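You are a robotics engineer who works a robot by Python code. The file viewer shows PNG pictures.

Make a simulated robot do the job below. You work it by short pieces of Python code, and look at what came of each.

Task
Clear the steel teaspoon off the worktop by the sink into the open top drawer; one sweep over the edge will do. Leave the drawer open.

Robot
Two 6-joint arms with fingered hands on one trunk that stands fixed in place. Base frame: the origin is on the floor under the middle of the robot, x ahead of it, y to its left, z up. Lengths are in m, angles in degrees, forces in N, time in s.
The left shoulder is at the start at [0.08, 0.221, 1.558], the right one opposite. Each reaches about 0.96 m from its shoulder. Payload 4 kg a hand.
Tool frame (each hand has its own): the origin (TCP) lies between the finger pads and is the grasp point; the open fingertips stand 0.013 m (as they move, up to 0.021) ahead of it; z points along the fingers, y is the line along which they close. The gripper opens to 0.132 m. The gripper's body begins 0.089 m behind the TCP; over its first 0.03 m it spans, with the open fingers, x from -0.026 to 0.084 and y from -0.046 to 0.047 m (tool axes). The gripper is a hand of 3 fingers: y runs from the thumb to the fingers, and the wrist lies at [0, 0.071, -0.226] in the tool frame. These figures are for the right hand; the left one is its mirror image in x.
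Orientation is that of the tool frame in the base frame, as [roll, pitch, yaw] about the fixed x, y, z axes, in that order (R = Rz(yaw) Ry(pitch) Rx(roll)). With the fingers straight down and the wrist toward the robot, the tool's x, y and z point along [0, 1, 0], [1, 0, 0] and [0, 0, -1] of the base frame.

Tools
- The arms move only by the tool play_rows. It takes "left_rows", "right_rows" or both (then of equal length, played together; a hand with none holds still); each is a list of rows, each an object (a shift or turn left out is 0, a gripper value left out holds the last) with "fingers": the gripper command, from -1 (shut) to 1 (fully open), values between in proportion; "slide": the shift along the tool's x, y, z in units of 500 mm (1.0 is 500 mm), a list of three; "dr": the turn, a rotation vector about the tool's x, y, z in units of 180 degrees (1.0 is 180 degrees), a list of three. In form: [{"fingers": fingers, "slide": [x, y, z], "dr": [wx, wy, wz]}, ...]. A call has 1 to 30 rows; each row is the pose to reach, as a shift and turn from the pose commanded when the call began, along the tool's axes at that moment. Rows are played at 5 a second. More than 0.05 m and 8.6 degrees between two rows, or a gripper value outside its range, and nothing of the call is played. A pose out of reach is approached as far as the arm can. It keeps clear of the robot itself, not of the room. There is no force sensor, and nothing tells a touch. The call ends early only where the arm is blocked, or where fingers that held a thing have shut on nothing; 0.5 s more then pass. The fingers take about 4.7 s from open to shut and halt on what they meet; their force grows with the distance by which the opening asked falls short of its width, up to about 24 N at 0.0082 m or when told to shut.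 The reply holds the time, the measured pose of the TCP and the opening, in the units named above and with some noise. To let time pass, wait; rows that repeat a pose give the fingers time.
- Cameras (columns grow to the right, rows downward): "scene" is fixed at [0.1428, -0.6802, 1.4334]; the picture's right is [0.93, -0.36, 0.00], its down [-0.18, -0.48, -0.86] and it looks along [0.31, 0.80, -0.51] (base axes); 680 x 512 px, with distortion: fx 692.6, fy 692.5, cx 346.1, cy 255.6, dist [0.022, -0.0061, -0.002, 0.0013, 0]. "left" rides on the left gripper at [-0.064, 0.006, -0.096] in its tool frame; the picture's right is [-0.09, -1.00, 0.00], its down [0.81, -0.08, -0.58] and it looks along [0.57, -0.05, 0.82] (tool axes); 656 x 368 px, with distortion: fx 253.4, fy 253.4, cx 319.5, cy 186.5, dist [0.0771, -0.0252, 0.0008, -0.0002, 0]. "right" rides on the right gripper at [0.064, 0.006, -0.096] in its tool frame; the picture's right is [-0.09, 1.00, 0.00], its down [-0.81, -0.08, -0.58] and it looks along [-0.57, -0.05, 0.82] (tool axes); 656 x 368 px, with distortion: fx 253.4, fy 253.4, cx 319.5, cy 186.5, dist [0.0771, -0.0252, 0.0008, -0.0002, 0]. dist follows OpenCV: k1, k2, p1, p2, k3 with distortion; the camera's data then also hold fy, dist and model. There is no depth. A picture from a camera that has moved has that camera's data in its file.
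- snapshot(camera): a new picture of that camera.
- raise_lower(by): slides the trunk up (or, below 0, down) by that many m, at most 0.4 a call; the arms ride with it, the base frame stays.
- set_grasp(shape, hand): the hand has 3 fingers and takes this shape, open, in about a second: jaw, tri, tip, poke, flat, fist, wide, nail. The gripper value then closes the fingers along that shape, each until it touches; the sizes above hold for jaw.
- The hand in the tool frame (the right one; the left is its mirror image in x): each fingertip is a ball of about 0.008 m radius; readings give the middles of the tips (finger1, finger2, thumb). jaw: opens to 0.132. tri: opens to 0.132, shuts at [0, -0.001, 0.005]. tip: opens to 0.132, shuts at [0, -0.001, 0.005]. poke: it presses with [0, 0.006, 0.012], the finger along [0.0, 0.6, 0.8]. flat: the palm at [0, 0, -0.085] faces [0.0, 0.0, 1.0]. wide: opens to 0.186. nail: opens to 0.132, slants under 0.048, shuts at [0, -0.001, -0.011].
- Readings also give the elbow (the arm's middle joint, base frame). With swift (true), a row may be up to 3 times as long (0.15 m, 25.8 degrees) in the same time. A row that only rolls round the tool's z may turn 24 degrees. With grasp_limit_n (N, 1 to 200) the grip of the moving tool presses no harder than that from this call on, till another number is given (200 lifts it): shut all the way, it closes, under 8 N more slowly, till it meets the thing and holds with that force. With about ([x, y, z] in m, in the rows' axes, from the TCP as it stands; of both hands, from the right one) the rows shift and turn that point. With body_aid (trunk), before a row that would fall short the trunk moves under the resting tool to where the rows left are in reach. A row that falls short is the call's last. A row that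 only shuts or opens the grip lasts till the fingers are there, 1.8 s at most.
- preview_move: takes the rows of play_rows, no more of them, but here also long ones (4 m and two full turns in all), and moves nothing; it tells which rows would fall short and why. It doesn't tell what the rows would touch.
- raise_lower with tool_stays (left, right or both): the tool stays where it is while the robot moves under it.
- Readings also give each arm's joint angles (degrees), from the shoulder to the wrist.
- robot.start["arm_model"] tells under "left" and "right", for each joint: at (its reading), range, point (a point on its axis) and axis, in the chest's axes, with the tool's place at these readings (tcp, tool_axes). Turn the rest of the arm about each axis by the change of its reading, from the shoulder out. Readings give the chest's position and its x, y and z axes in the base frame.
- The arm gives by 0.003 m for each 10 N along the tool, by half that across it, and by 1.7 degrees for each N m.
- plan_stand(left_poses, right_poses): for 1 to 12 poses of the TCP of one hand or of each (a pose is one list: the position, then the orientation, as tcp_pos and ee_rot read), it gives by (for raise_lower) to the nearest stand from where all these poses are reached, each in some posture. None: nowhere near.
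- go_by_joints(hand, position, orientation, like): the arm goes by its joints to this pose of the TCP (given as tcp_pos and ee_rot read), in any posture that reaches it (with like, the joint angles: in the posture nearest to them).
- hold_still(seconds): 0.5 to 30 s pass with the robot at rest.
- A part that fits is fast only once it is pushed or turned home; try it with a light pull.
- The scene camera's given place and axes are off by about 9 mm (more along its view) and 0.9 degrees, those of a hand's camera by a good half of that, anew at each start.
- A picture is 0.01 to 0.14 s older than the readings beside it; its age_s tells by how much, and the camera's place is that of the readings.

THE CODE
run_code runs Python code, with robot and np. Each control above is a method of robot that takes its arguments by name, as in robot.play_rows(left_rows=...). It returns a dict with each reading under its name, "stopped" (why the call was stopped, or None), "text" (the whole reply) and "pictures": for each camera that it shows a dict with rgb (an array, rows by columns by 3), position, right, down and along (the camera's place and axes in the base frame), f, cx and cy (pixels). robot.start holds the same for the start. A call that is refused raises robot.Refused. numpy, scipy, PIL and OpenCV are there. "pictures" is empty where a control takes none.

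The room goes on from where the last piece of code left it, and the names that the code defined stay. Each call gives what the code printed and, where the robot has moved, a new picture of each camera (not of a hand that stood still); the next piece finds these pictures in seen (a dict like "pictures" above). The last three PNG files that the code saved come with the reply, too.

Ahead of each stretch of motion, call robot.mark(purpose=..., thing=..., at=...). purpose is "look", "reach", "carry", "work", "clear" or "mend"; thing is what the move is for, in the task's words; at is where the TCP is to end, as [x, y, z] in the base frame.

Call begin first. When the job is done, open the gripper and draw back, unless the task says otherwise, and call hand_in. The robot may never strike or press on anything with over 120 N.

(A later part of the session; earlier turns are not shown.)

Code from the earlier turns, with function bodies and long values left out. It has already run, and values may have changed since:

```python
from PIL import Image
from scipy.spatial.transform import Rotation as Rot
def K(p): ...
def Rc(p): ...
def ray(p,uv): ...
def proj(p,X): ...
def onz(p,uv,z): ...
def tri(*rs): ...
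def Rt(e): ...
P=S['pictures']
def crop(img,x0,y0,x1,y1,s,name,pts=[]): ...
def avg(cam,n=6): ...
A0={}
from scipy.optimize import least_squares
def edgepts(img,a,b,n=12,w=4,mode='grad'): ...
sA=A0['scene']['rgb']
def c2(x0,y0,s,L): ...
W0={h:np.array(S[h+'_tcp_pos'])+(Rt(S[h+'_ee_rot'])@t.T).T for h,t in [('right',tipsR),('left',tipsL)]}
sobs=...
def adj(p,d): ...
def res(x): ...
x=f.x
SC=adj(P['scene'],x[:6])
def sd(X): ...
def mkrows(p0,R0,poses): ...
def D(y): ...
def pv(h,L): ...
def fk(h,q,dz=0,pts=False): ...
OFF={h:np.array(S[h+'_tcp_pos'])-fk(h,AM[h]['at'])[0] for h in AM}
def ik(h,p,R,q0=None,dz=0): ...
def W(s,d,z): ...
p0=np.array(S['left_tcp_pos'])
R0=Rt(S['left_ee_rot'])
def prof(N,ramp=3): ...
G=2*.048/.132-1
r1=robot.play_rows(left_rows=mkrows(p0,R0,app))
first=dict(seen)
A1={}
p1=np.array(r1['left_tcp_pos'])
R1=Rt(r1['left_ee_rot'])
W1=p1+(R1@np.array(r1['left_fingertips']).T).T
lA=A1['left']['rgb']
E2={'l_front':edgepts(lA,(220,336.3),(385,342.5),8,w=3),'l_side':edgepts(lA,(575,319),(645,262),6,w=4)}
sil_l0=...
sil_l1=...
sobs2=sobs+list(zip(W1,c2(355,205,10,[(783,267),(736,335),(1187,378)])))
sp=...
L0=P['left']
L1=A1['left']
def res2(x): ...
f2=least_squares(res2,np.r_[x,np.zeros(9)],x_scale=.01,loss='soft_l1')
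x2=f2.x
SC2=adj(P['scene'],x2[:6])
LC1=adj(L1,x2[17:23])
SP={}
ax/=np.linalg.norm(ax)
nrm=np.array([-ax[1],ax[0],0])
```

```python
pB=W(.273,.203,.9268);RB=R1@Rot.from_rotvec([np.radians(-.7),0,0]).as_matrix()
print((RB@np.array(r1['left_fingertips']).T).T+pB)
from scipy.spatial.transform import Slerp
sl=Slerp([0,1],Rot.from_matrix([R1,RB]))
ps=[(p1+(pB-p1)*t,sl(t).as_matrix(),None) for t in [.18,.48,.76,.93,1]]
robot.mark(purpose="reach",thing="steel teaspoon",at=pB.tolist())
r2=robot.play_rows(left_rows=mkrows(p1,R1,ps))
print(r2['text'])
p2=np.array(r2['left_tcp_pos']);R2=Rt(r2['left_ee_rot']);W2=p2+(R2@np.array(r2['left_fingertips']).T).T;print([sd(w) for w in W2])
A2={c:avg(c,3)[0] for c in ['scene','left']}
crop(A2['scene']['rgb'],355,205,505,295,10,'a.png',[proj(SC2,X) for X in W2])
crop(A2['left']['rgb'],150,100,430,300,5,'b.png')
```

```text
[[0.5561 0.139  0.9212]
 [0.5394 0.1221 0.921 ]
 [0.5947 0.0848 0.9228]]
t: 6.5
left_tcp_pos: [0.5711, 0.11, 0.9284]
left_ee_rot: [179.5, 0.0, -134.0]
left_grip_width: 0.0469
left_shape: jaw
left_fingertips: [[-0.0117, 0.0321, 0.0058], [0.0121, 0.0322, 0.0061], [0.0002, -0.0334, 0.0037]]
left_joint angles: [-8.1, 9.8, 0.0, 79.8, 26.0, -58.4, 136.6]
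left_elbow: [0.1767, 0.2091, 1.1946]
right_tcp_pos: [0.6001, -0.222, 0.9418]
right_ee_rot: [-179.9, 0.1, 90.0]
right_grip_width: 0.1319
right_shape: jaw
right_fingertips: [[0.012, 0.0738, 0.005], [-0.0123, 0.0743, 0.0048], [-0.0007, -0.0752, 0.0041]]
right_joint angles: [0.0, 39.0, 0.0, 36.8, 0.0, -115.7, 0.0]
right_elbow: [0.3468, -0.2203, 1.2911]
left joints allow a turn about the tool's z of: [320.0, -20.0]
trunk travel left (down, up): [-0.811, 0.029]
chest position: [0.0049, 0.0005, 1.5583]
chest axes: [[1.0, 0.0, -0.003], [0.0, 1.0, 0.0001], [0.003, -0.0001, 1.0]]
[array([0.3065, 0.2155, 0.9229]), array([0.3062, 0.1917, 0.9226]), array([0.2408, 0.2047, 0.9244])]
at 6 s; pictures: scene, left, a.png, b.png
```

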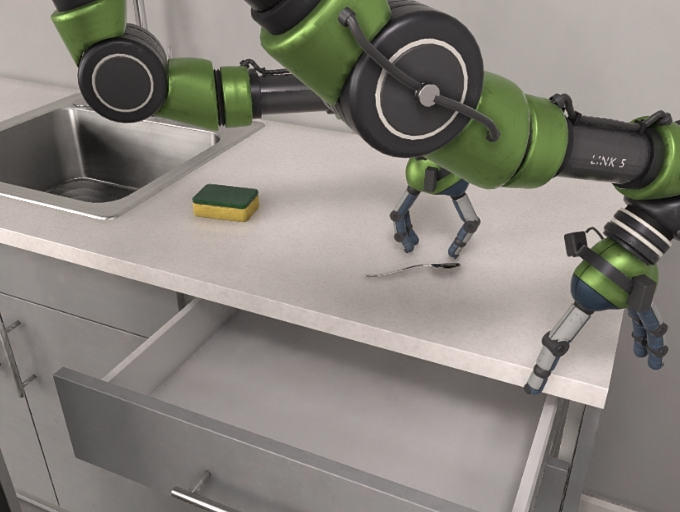

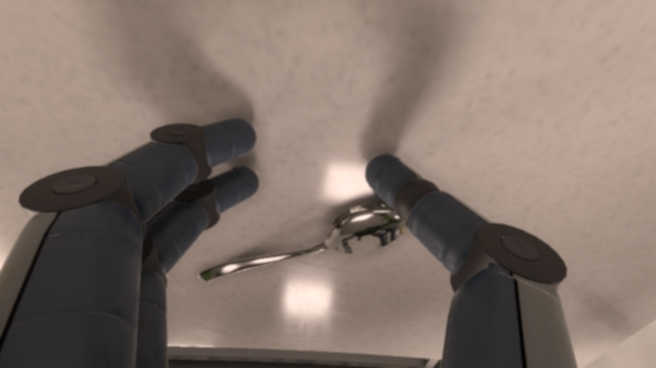

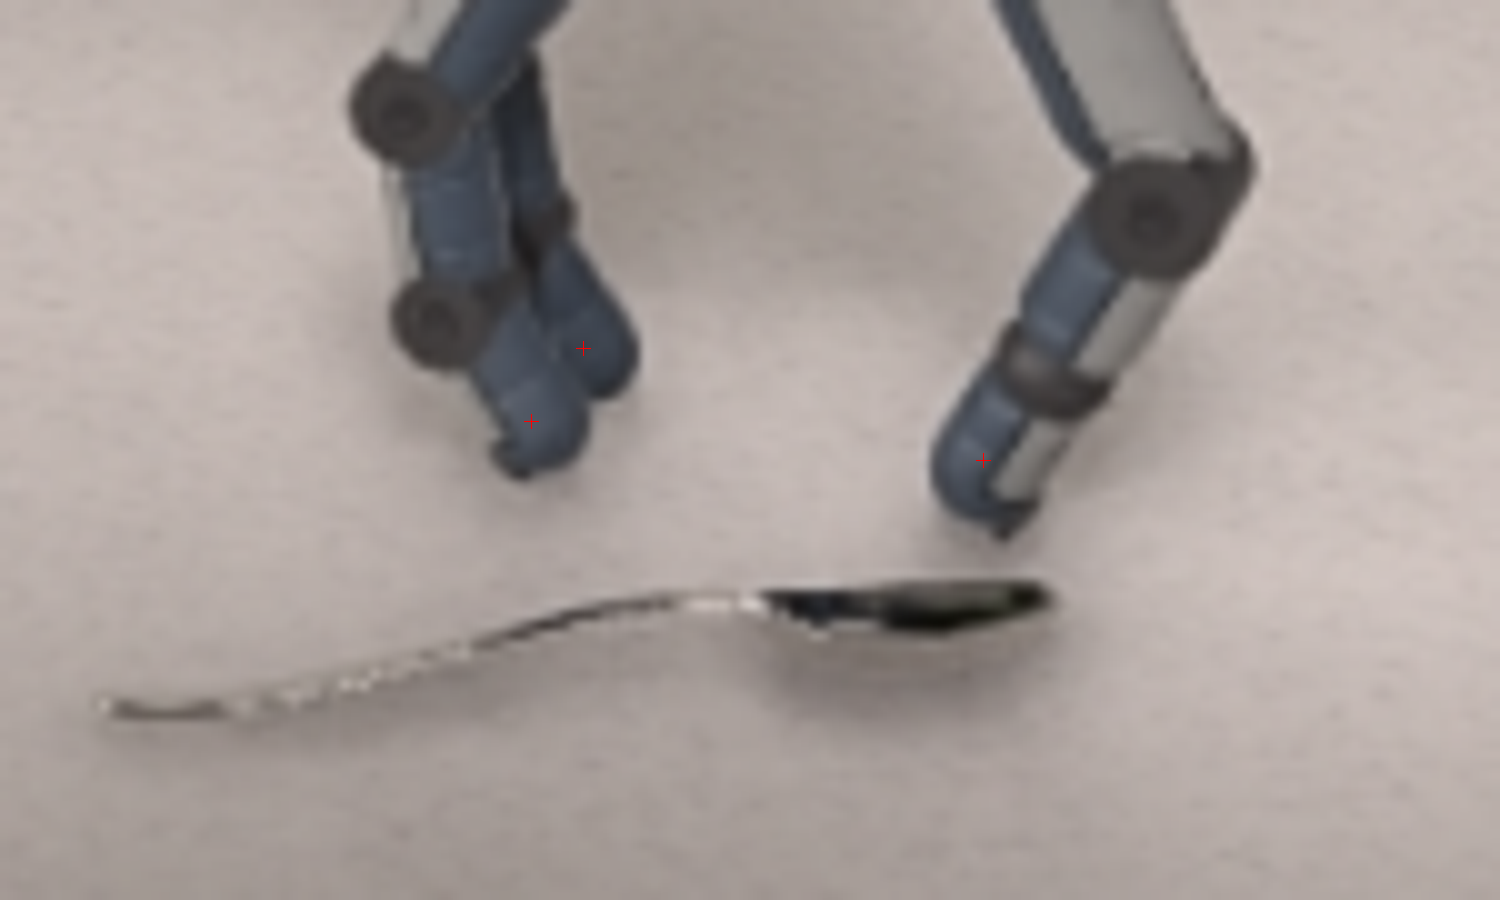

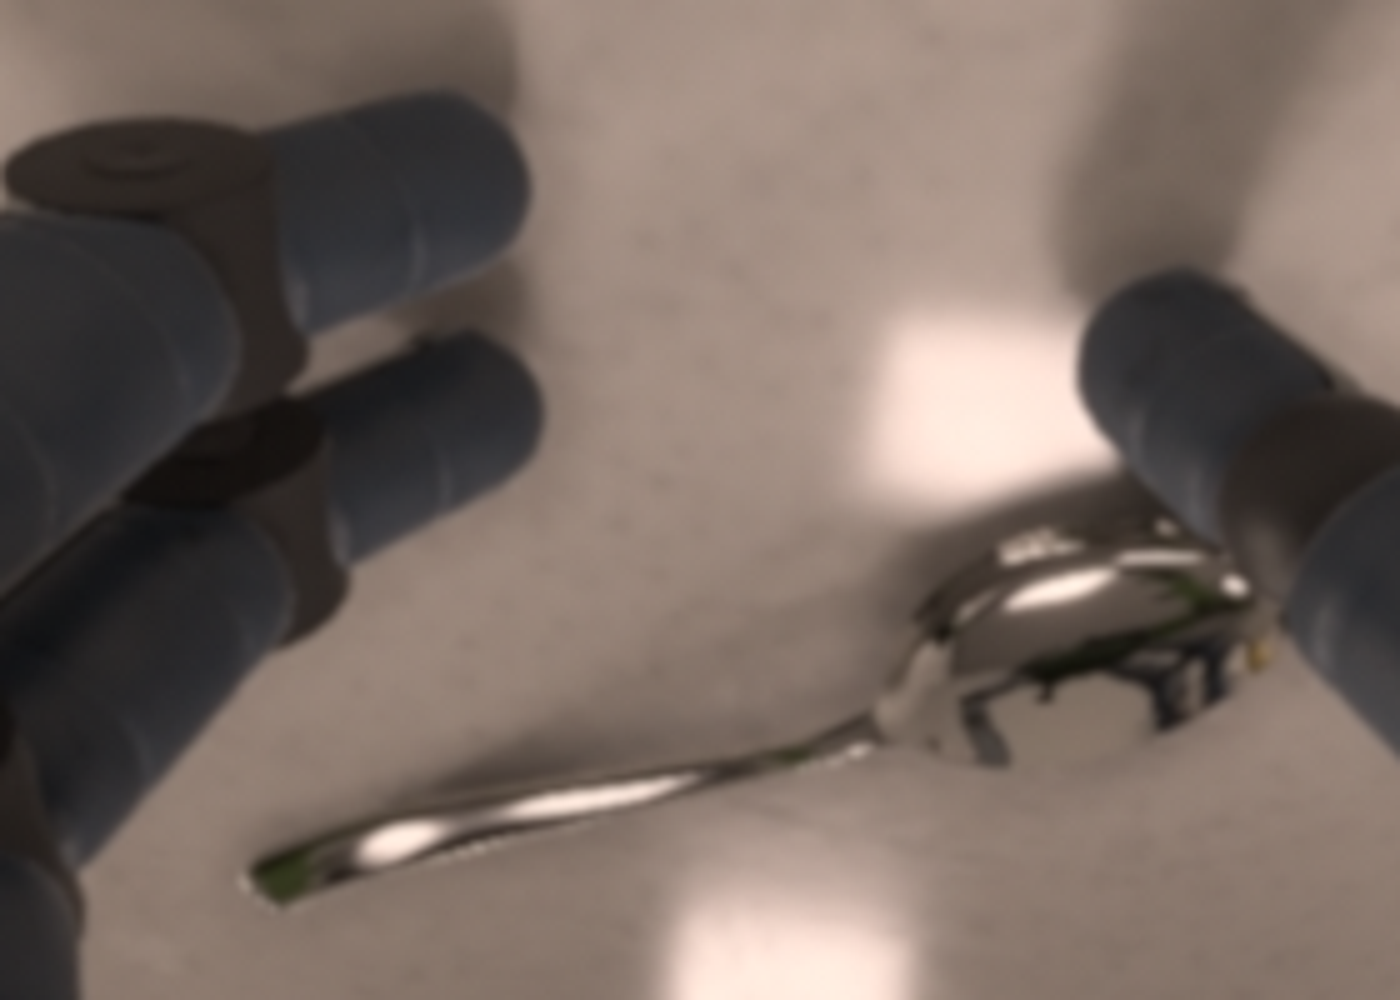

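```python
print('fk',fk('left',r2['left_joint angles'])[0]+OFF['left'],Rot.from_matrix(fk('left',r2['left_joint angles'])[1]).as_euler('xyz',degrees=True),Rot.from_matrix(RB).as_euler('xyz',degrees=True))
for cam,p,R in [(L0,p0,R0),(L1,p1,R1),(A2['left'],p2,R2)]: print(R.T@(cam['position']-p))
LC0=adj(L0,x2[17:23]);LC2=adj(A2['left'],x2[17:23]);LC1n=adj(L1,x2[17:23])
for z in [.908,.9106,.913,.916]:
    a=W0['left'][2]-onz(LC0,(425,181),z);b=W1[2]-onz(LC1,(372,118),z);print(z,a/a[2],b/b[2],proj(LC2,W2[2]-b/b[2]*(W2[2][2]-z)))
print([proj(LC2,w) for w in W2],[proj(LC1,w) for w in W1])
print({k:(proj(LC2,v)-[150,100]+.5)*5 for k,v in SP.items()})
d=A2['scene']['rgb'].astype(float).mean(2)/A0['scene']['rgb'].astype(float).mean(2)
im=np.clip((d-.55)/.5*255,0,255).astype(np.uint8)
crop(np.dstack([im]*3),385,230,475,275,16,'a.png',[proj(SC2,[w[0],w[1],.9106]) for w in W2])
```

```text
fk [0.5722 0.1097 0.9266] [ 179.7195    0.0531 -133.9235] [ 179.5   -0.2 -134.3]
[-0.0633  0.0046 -0.0942]
[-0.0622  0.0077 -0.0951]
[-0.0635  0.0062 -0.0935]
0.908 [-0.1742 -0.7062  1.    ] [-0.2501 -0.3925  1.    ] [380.018  143.2682]
0.9106 [-0.2435 -0.7138  1.    ] [-0.2787 -0.4674  1.    ] [380.5859 145.9366]
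0.913 [-0.3202 -0.7223  1.    ] [-0.3102 -0.5499  1.    ] [381.2053 148.8612]
0.916 [-0.4394 -0.7355  1.    ] [-0.3589 -0.6774  1.    ] [382.149  153.3381]
[array([236.5874, 136.233 ]), array([241.7006, 183.407 ]), array([386.6332, 174.7329])] [array([234.2409, 135.0001]), array([239.6334, 182.1781]), array([383.9133, 173.6033])]
{'end': array([265.2251, 892.3331]), 'junction': array([912.0214, 725.7695]), 'tip': array([1300.6584,  589.447 ])}
at 6 s; pictures: a.png
```

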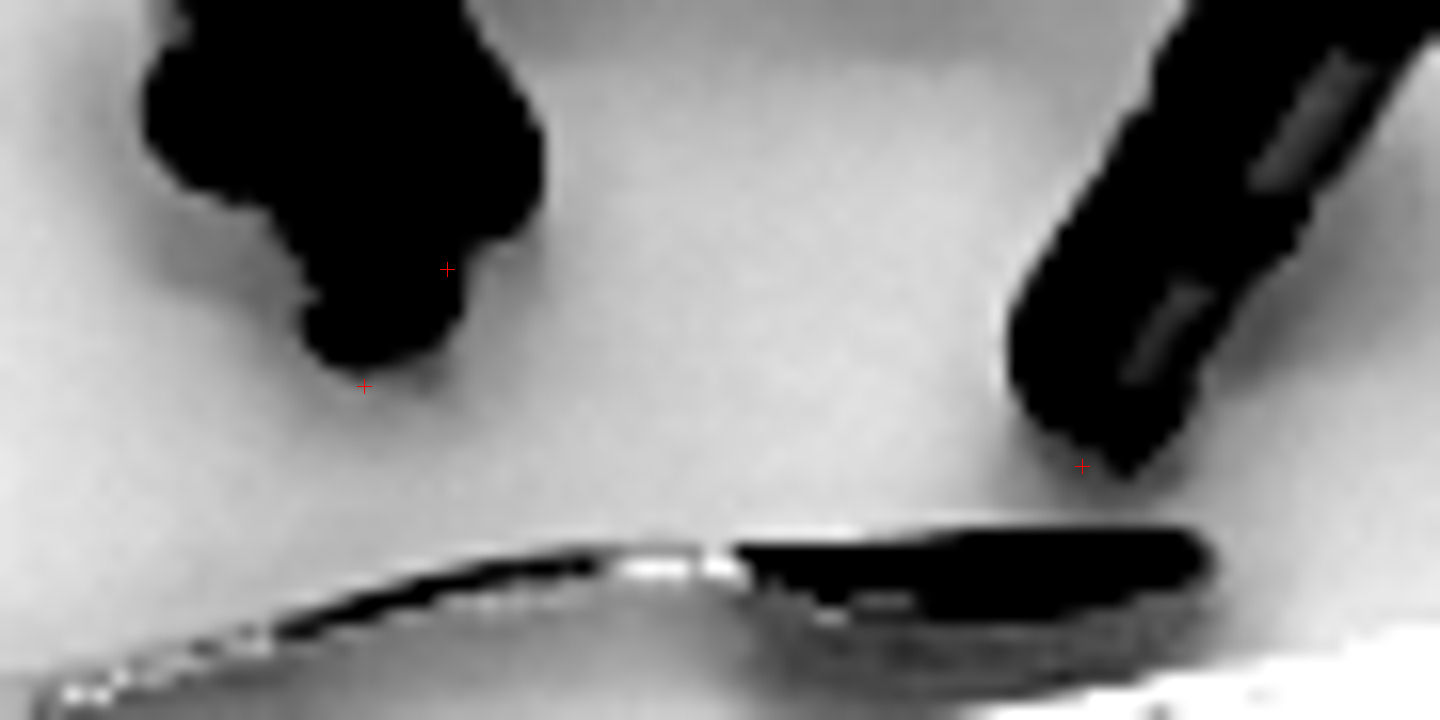

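```python
pc=np.array([.5716,.1098,.927]);Rcur=RB
s0,d0,_=sd(pc)
ps=[]
for t in prof(21,2):
    d_=d0+(-.025-d0)*t
    s_=np.interp(-d_,[-d0,-.19,-.16,-.13,-.10,.025],[s0,.272,.263,.259,.258,.260])
    z_=.927-.001*min(1,(d0-d_)/.01)
    ps.append((W(s_,d_,z_),Rot.from_euler('z',-4*t,degrees=True).as_matrix()@Rcur,None))
rows=mkrows(pc,Rcur,ps)
txt=robot.preview_move(left_rows=rows)['text'];print(txt)
if 'every row is in reach' in txt:
    robot.mark(purpose="work",thing="steel teaspoon",at=ps[-1][0].tolist())
    r3=robot.play_rows(left_rows=rows);print(r3['text'])
```

```text
every row is in reach
left fingertips at the last pose, as now bent (base frame): [[0.406, -0.032, 0.919], [0.389, -0.048, 0.919], [0.441, -0.088, 0.921]]
t: 11.1
left_tcp_pos: [0.4189, -0.0626, 0.9258]
left_ee_rot: [179.4, -0.2, -137.9]
left_grip_width: 0.0468
left_shape: jaw
left_fingertips: [[-0.0117, 0.0321, 0.0058], [0.0121, 0.0322, 0.0061], [0.0002, -0.0334, 0.0037]]
left_joint angles: [-38.5, -1.3, 0.0, 92.7, 7.6, -52.4, 168.1]
left_elbow: [0.1071, 0.2023, 1.1811]
right_tcp_pos: [0.5999, -0.2222, 0.9419]
right_ee_rot: [-179.9, 0.1, 90.0]
right_grip_width: 0.1319
right_shape: jaw
right_fingertips: [[0.012, 0.0738, 0.005], [-0.0123, 0.0743, 0.0048], [-0.0007, -0.0752, 0.0041]]
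right_joint angles: [0.0, 39.1, 0.0, 36.5, 0.0, -115.6, 0.0]
right_elbow: [0.3469, -0.2223, 1.2909]
left joints allow a turn about the tool's z of: [120.0, 0.0]
trunk travel left (down, up): [-0.811, 0.029]
chest position: [0.0038, -0.0015, 1.5585]
chest axes: [[1.0, 0.0, -0.0025], [0.0, 1.0, 0.0005], [0.0025, -0.0005, 1.0]]
at 11 s; pictures: scene, left
```

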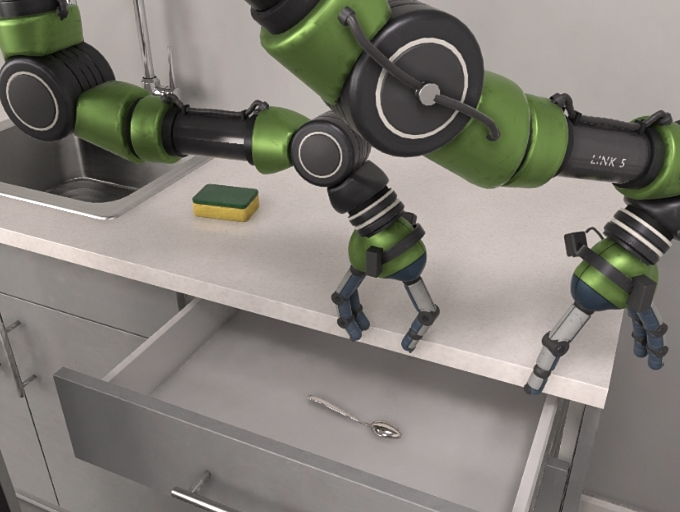

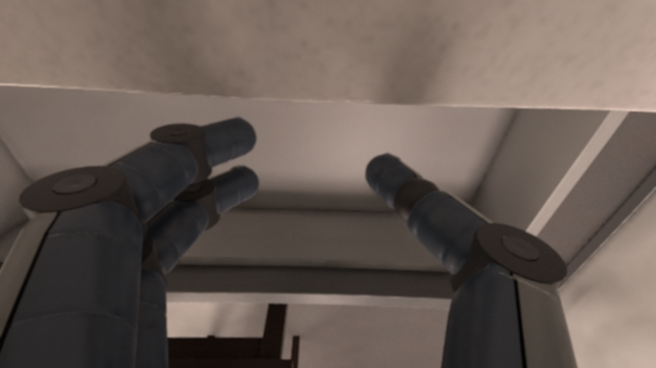

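```python
p3=np.array(r3['left_tcp_pos']);R3=Rt(r3['left_ee_rot'])
pE=np.array([.46,.04,1.03]);ps=[]
for i,t in enumerate(prof(13,2)):
    p=p3+(pE-p3)*np.array([t**1.7,t**1.7,1-(1-t)**1.7])
    ps.append((p,R3,G+(1-G)*min(1,(i+1)/12)))
rows=mkrows(p3,R3,ps)
txt=robot.preview_move(left_rows=rows)['text'];print(txt)
if 'every row is in reach' in txt:
    robot.mark(purpose="clear",thing="steel teaspoon",at=pE.tolist())
    r4=robot.play_rows(left_rows=rows);print(r4['text'])
fin=avg('scene',2)[0]
Image.fromarray(np.hstack([sA,fin['rgb']])).save('cmp.png')
```

```text
every row is in reach
left fingertips at the last pose, as now bent (base frame): [[0.447, 0.071, 1.024], [0.429, 0.055, 1.024], [0.482, 0.014, 1.025]]
t: 14.1
left_tcp_pos: [0.4594, 0.0394, 1.0297]
left_ee_rot: [179.5, -0.3, -137.9]
left_grip_width: 0.1313
left_shape: jaw
left_fingertips: [[-0.012, 0.0739, 0.0053], [0.0119, 0.0739, 0.0053], [-0.0007, -0.0752, 0.0035]]
left_joint angles: [-21.5, -2.8, 0.0, 111.6, 17.4, -73.1, 154.0]
left_elbow: [0.0947, 0.2143, 1.1835]
right_tcp_pos: [0.6, -0.222, 0.9419]
right_ee_rot: [-179.9, 0.1, 90.0]
right_grip_width: 0.1319
right_shape: jaw
right_fingertips: [[0.012, 0.0738, 0.005], [-0.0123, 0.0743, 0.0048], [-0.0007, -0.0752, 0.0041]]
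right_joint angles: [0.0, 39.1, 0.0, 36.5, 0.0, -115.6, 0.0]
right_elbow: [0.3469, -0.2223, 1.2909]
left joints allow a turn about the tool's z of: [70.0, -10.0]
trunk travel left (down, up): [-0.811, 0.029]
chest position: [0.004, -0.0011, 1.5585]
chest axes: [[1.0, 0.0, -0.0026], [0.0, 1.0, 0.0002], [0.0026, -0.0002, 1.0]]
at 14 s; pictures: scene, left, cmp.png
```

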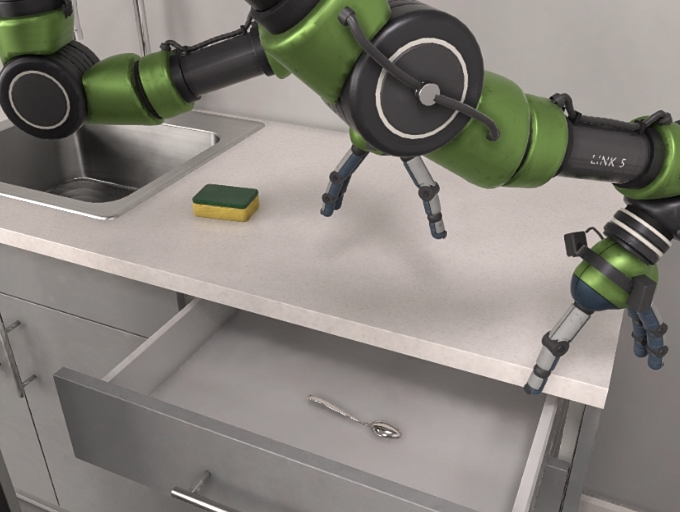

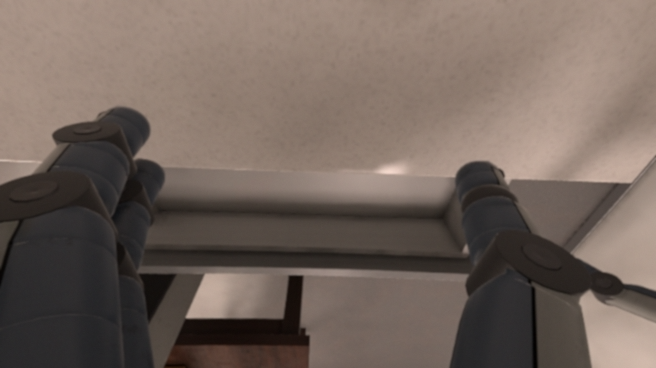

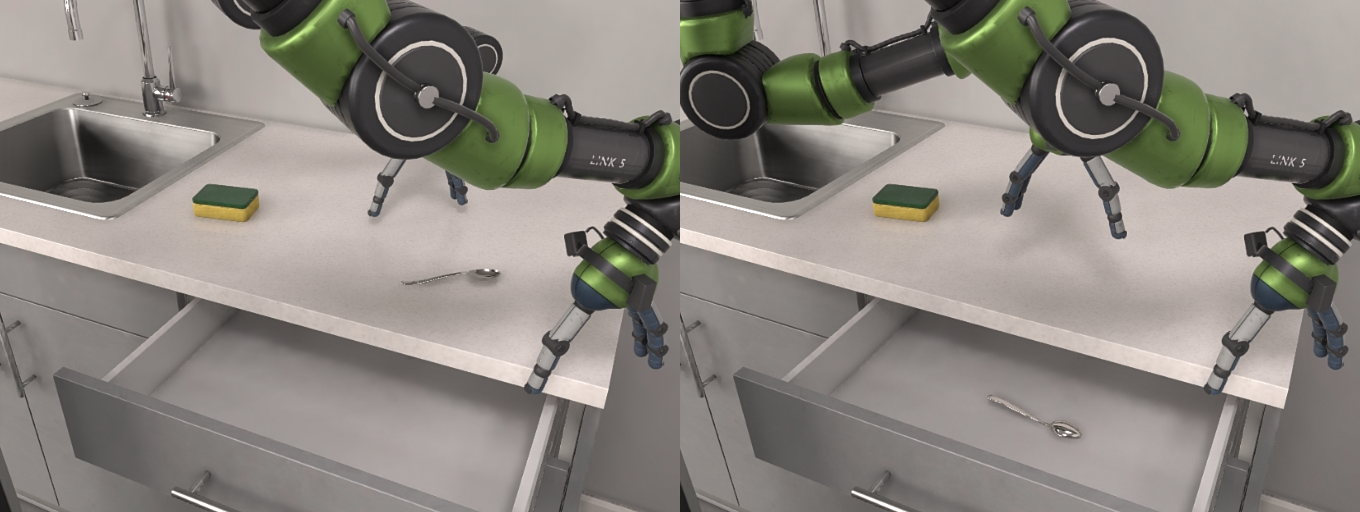

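Request:
hand_in()

```text
Handed in.
```

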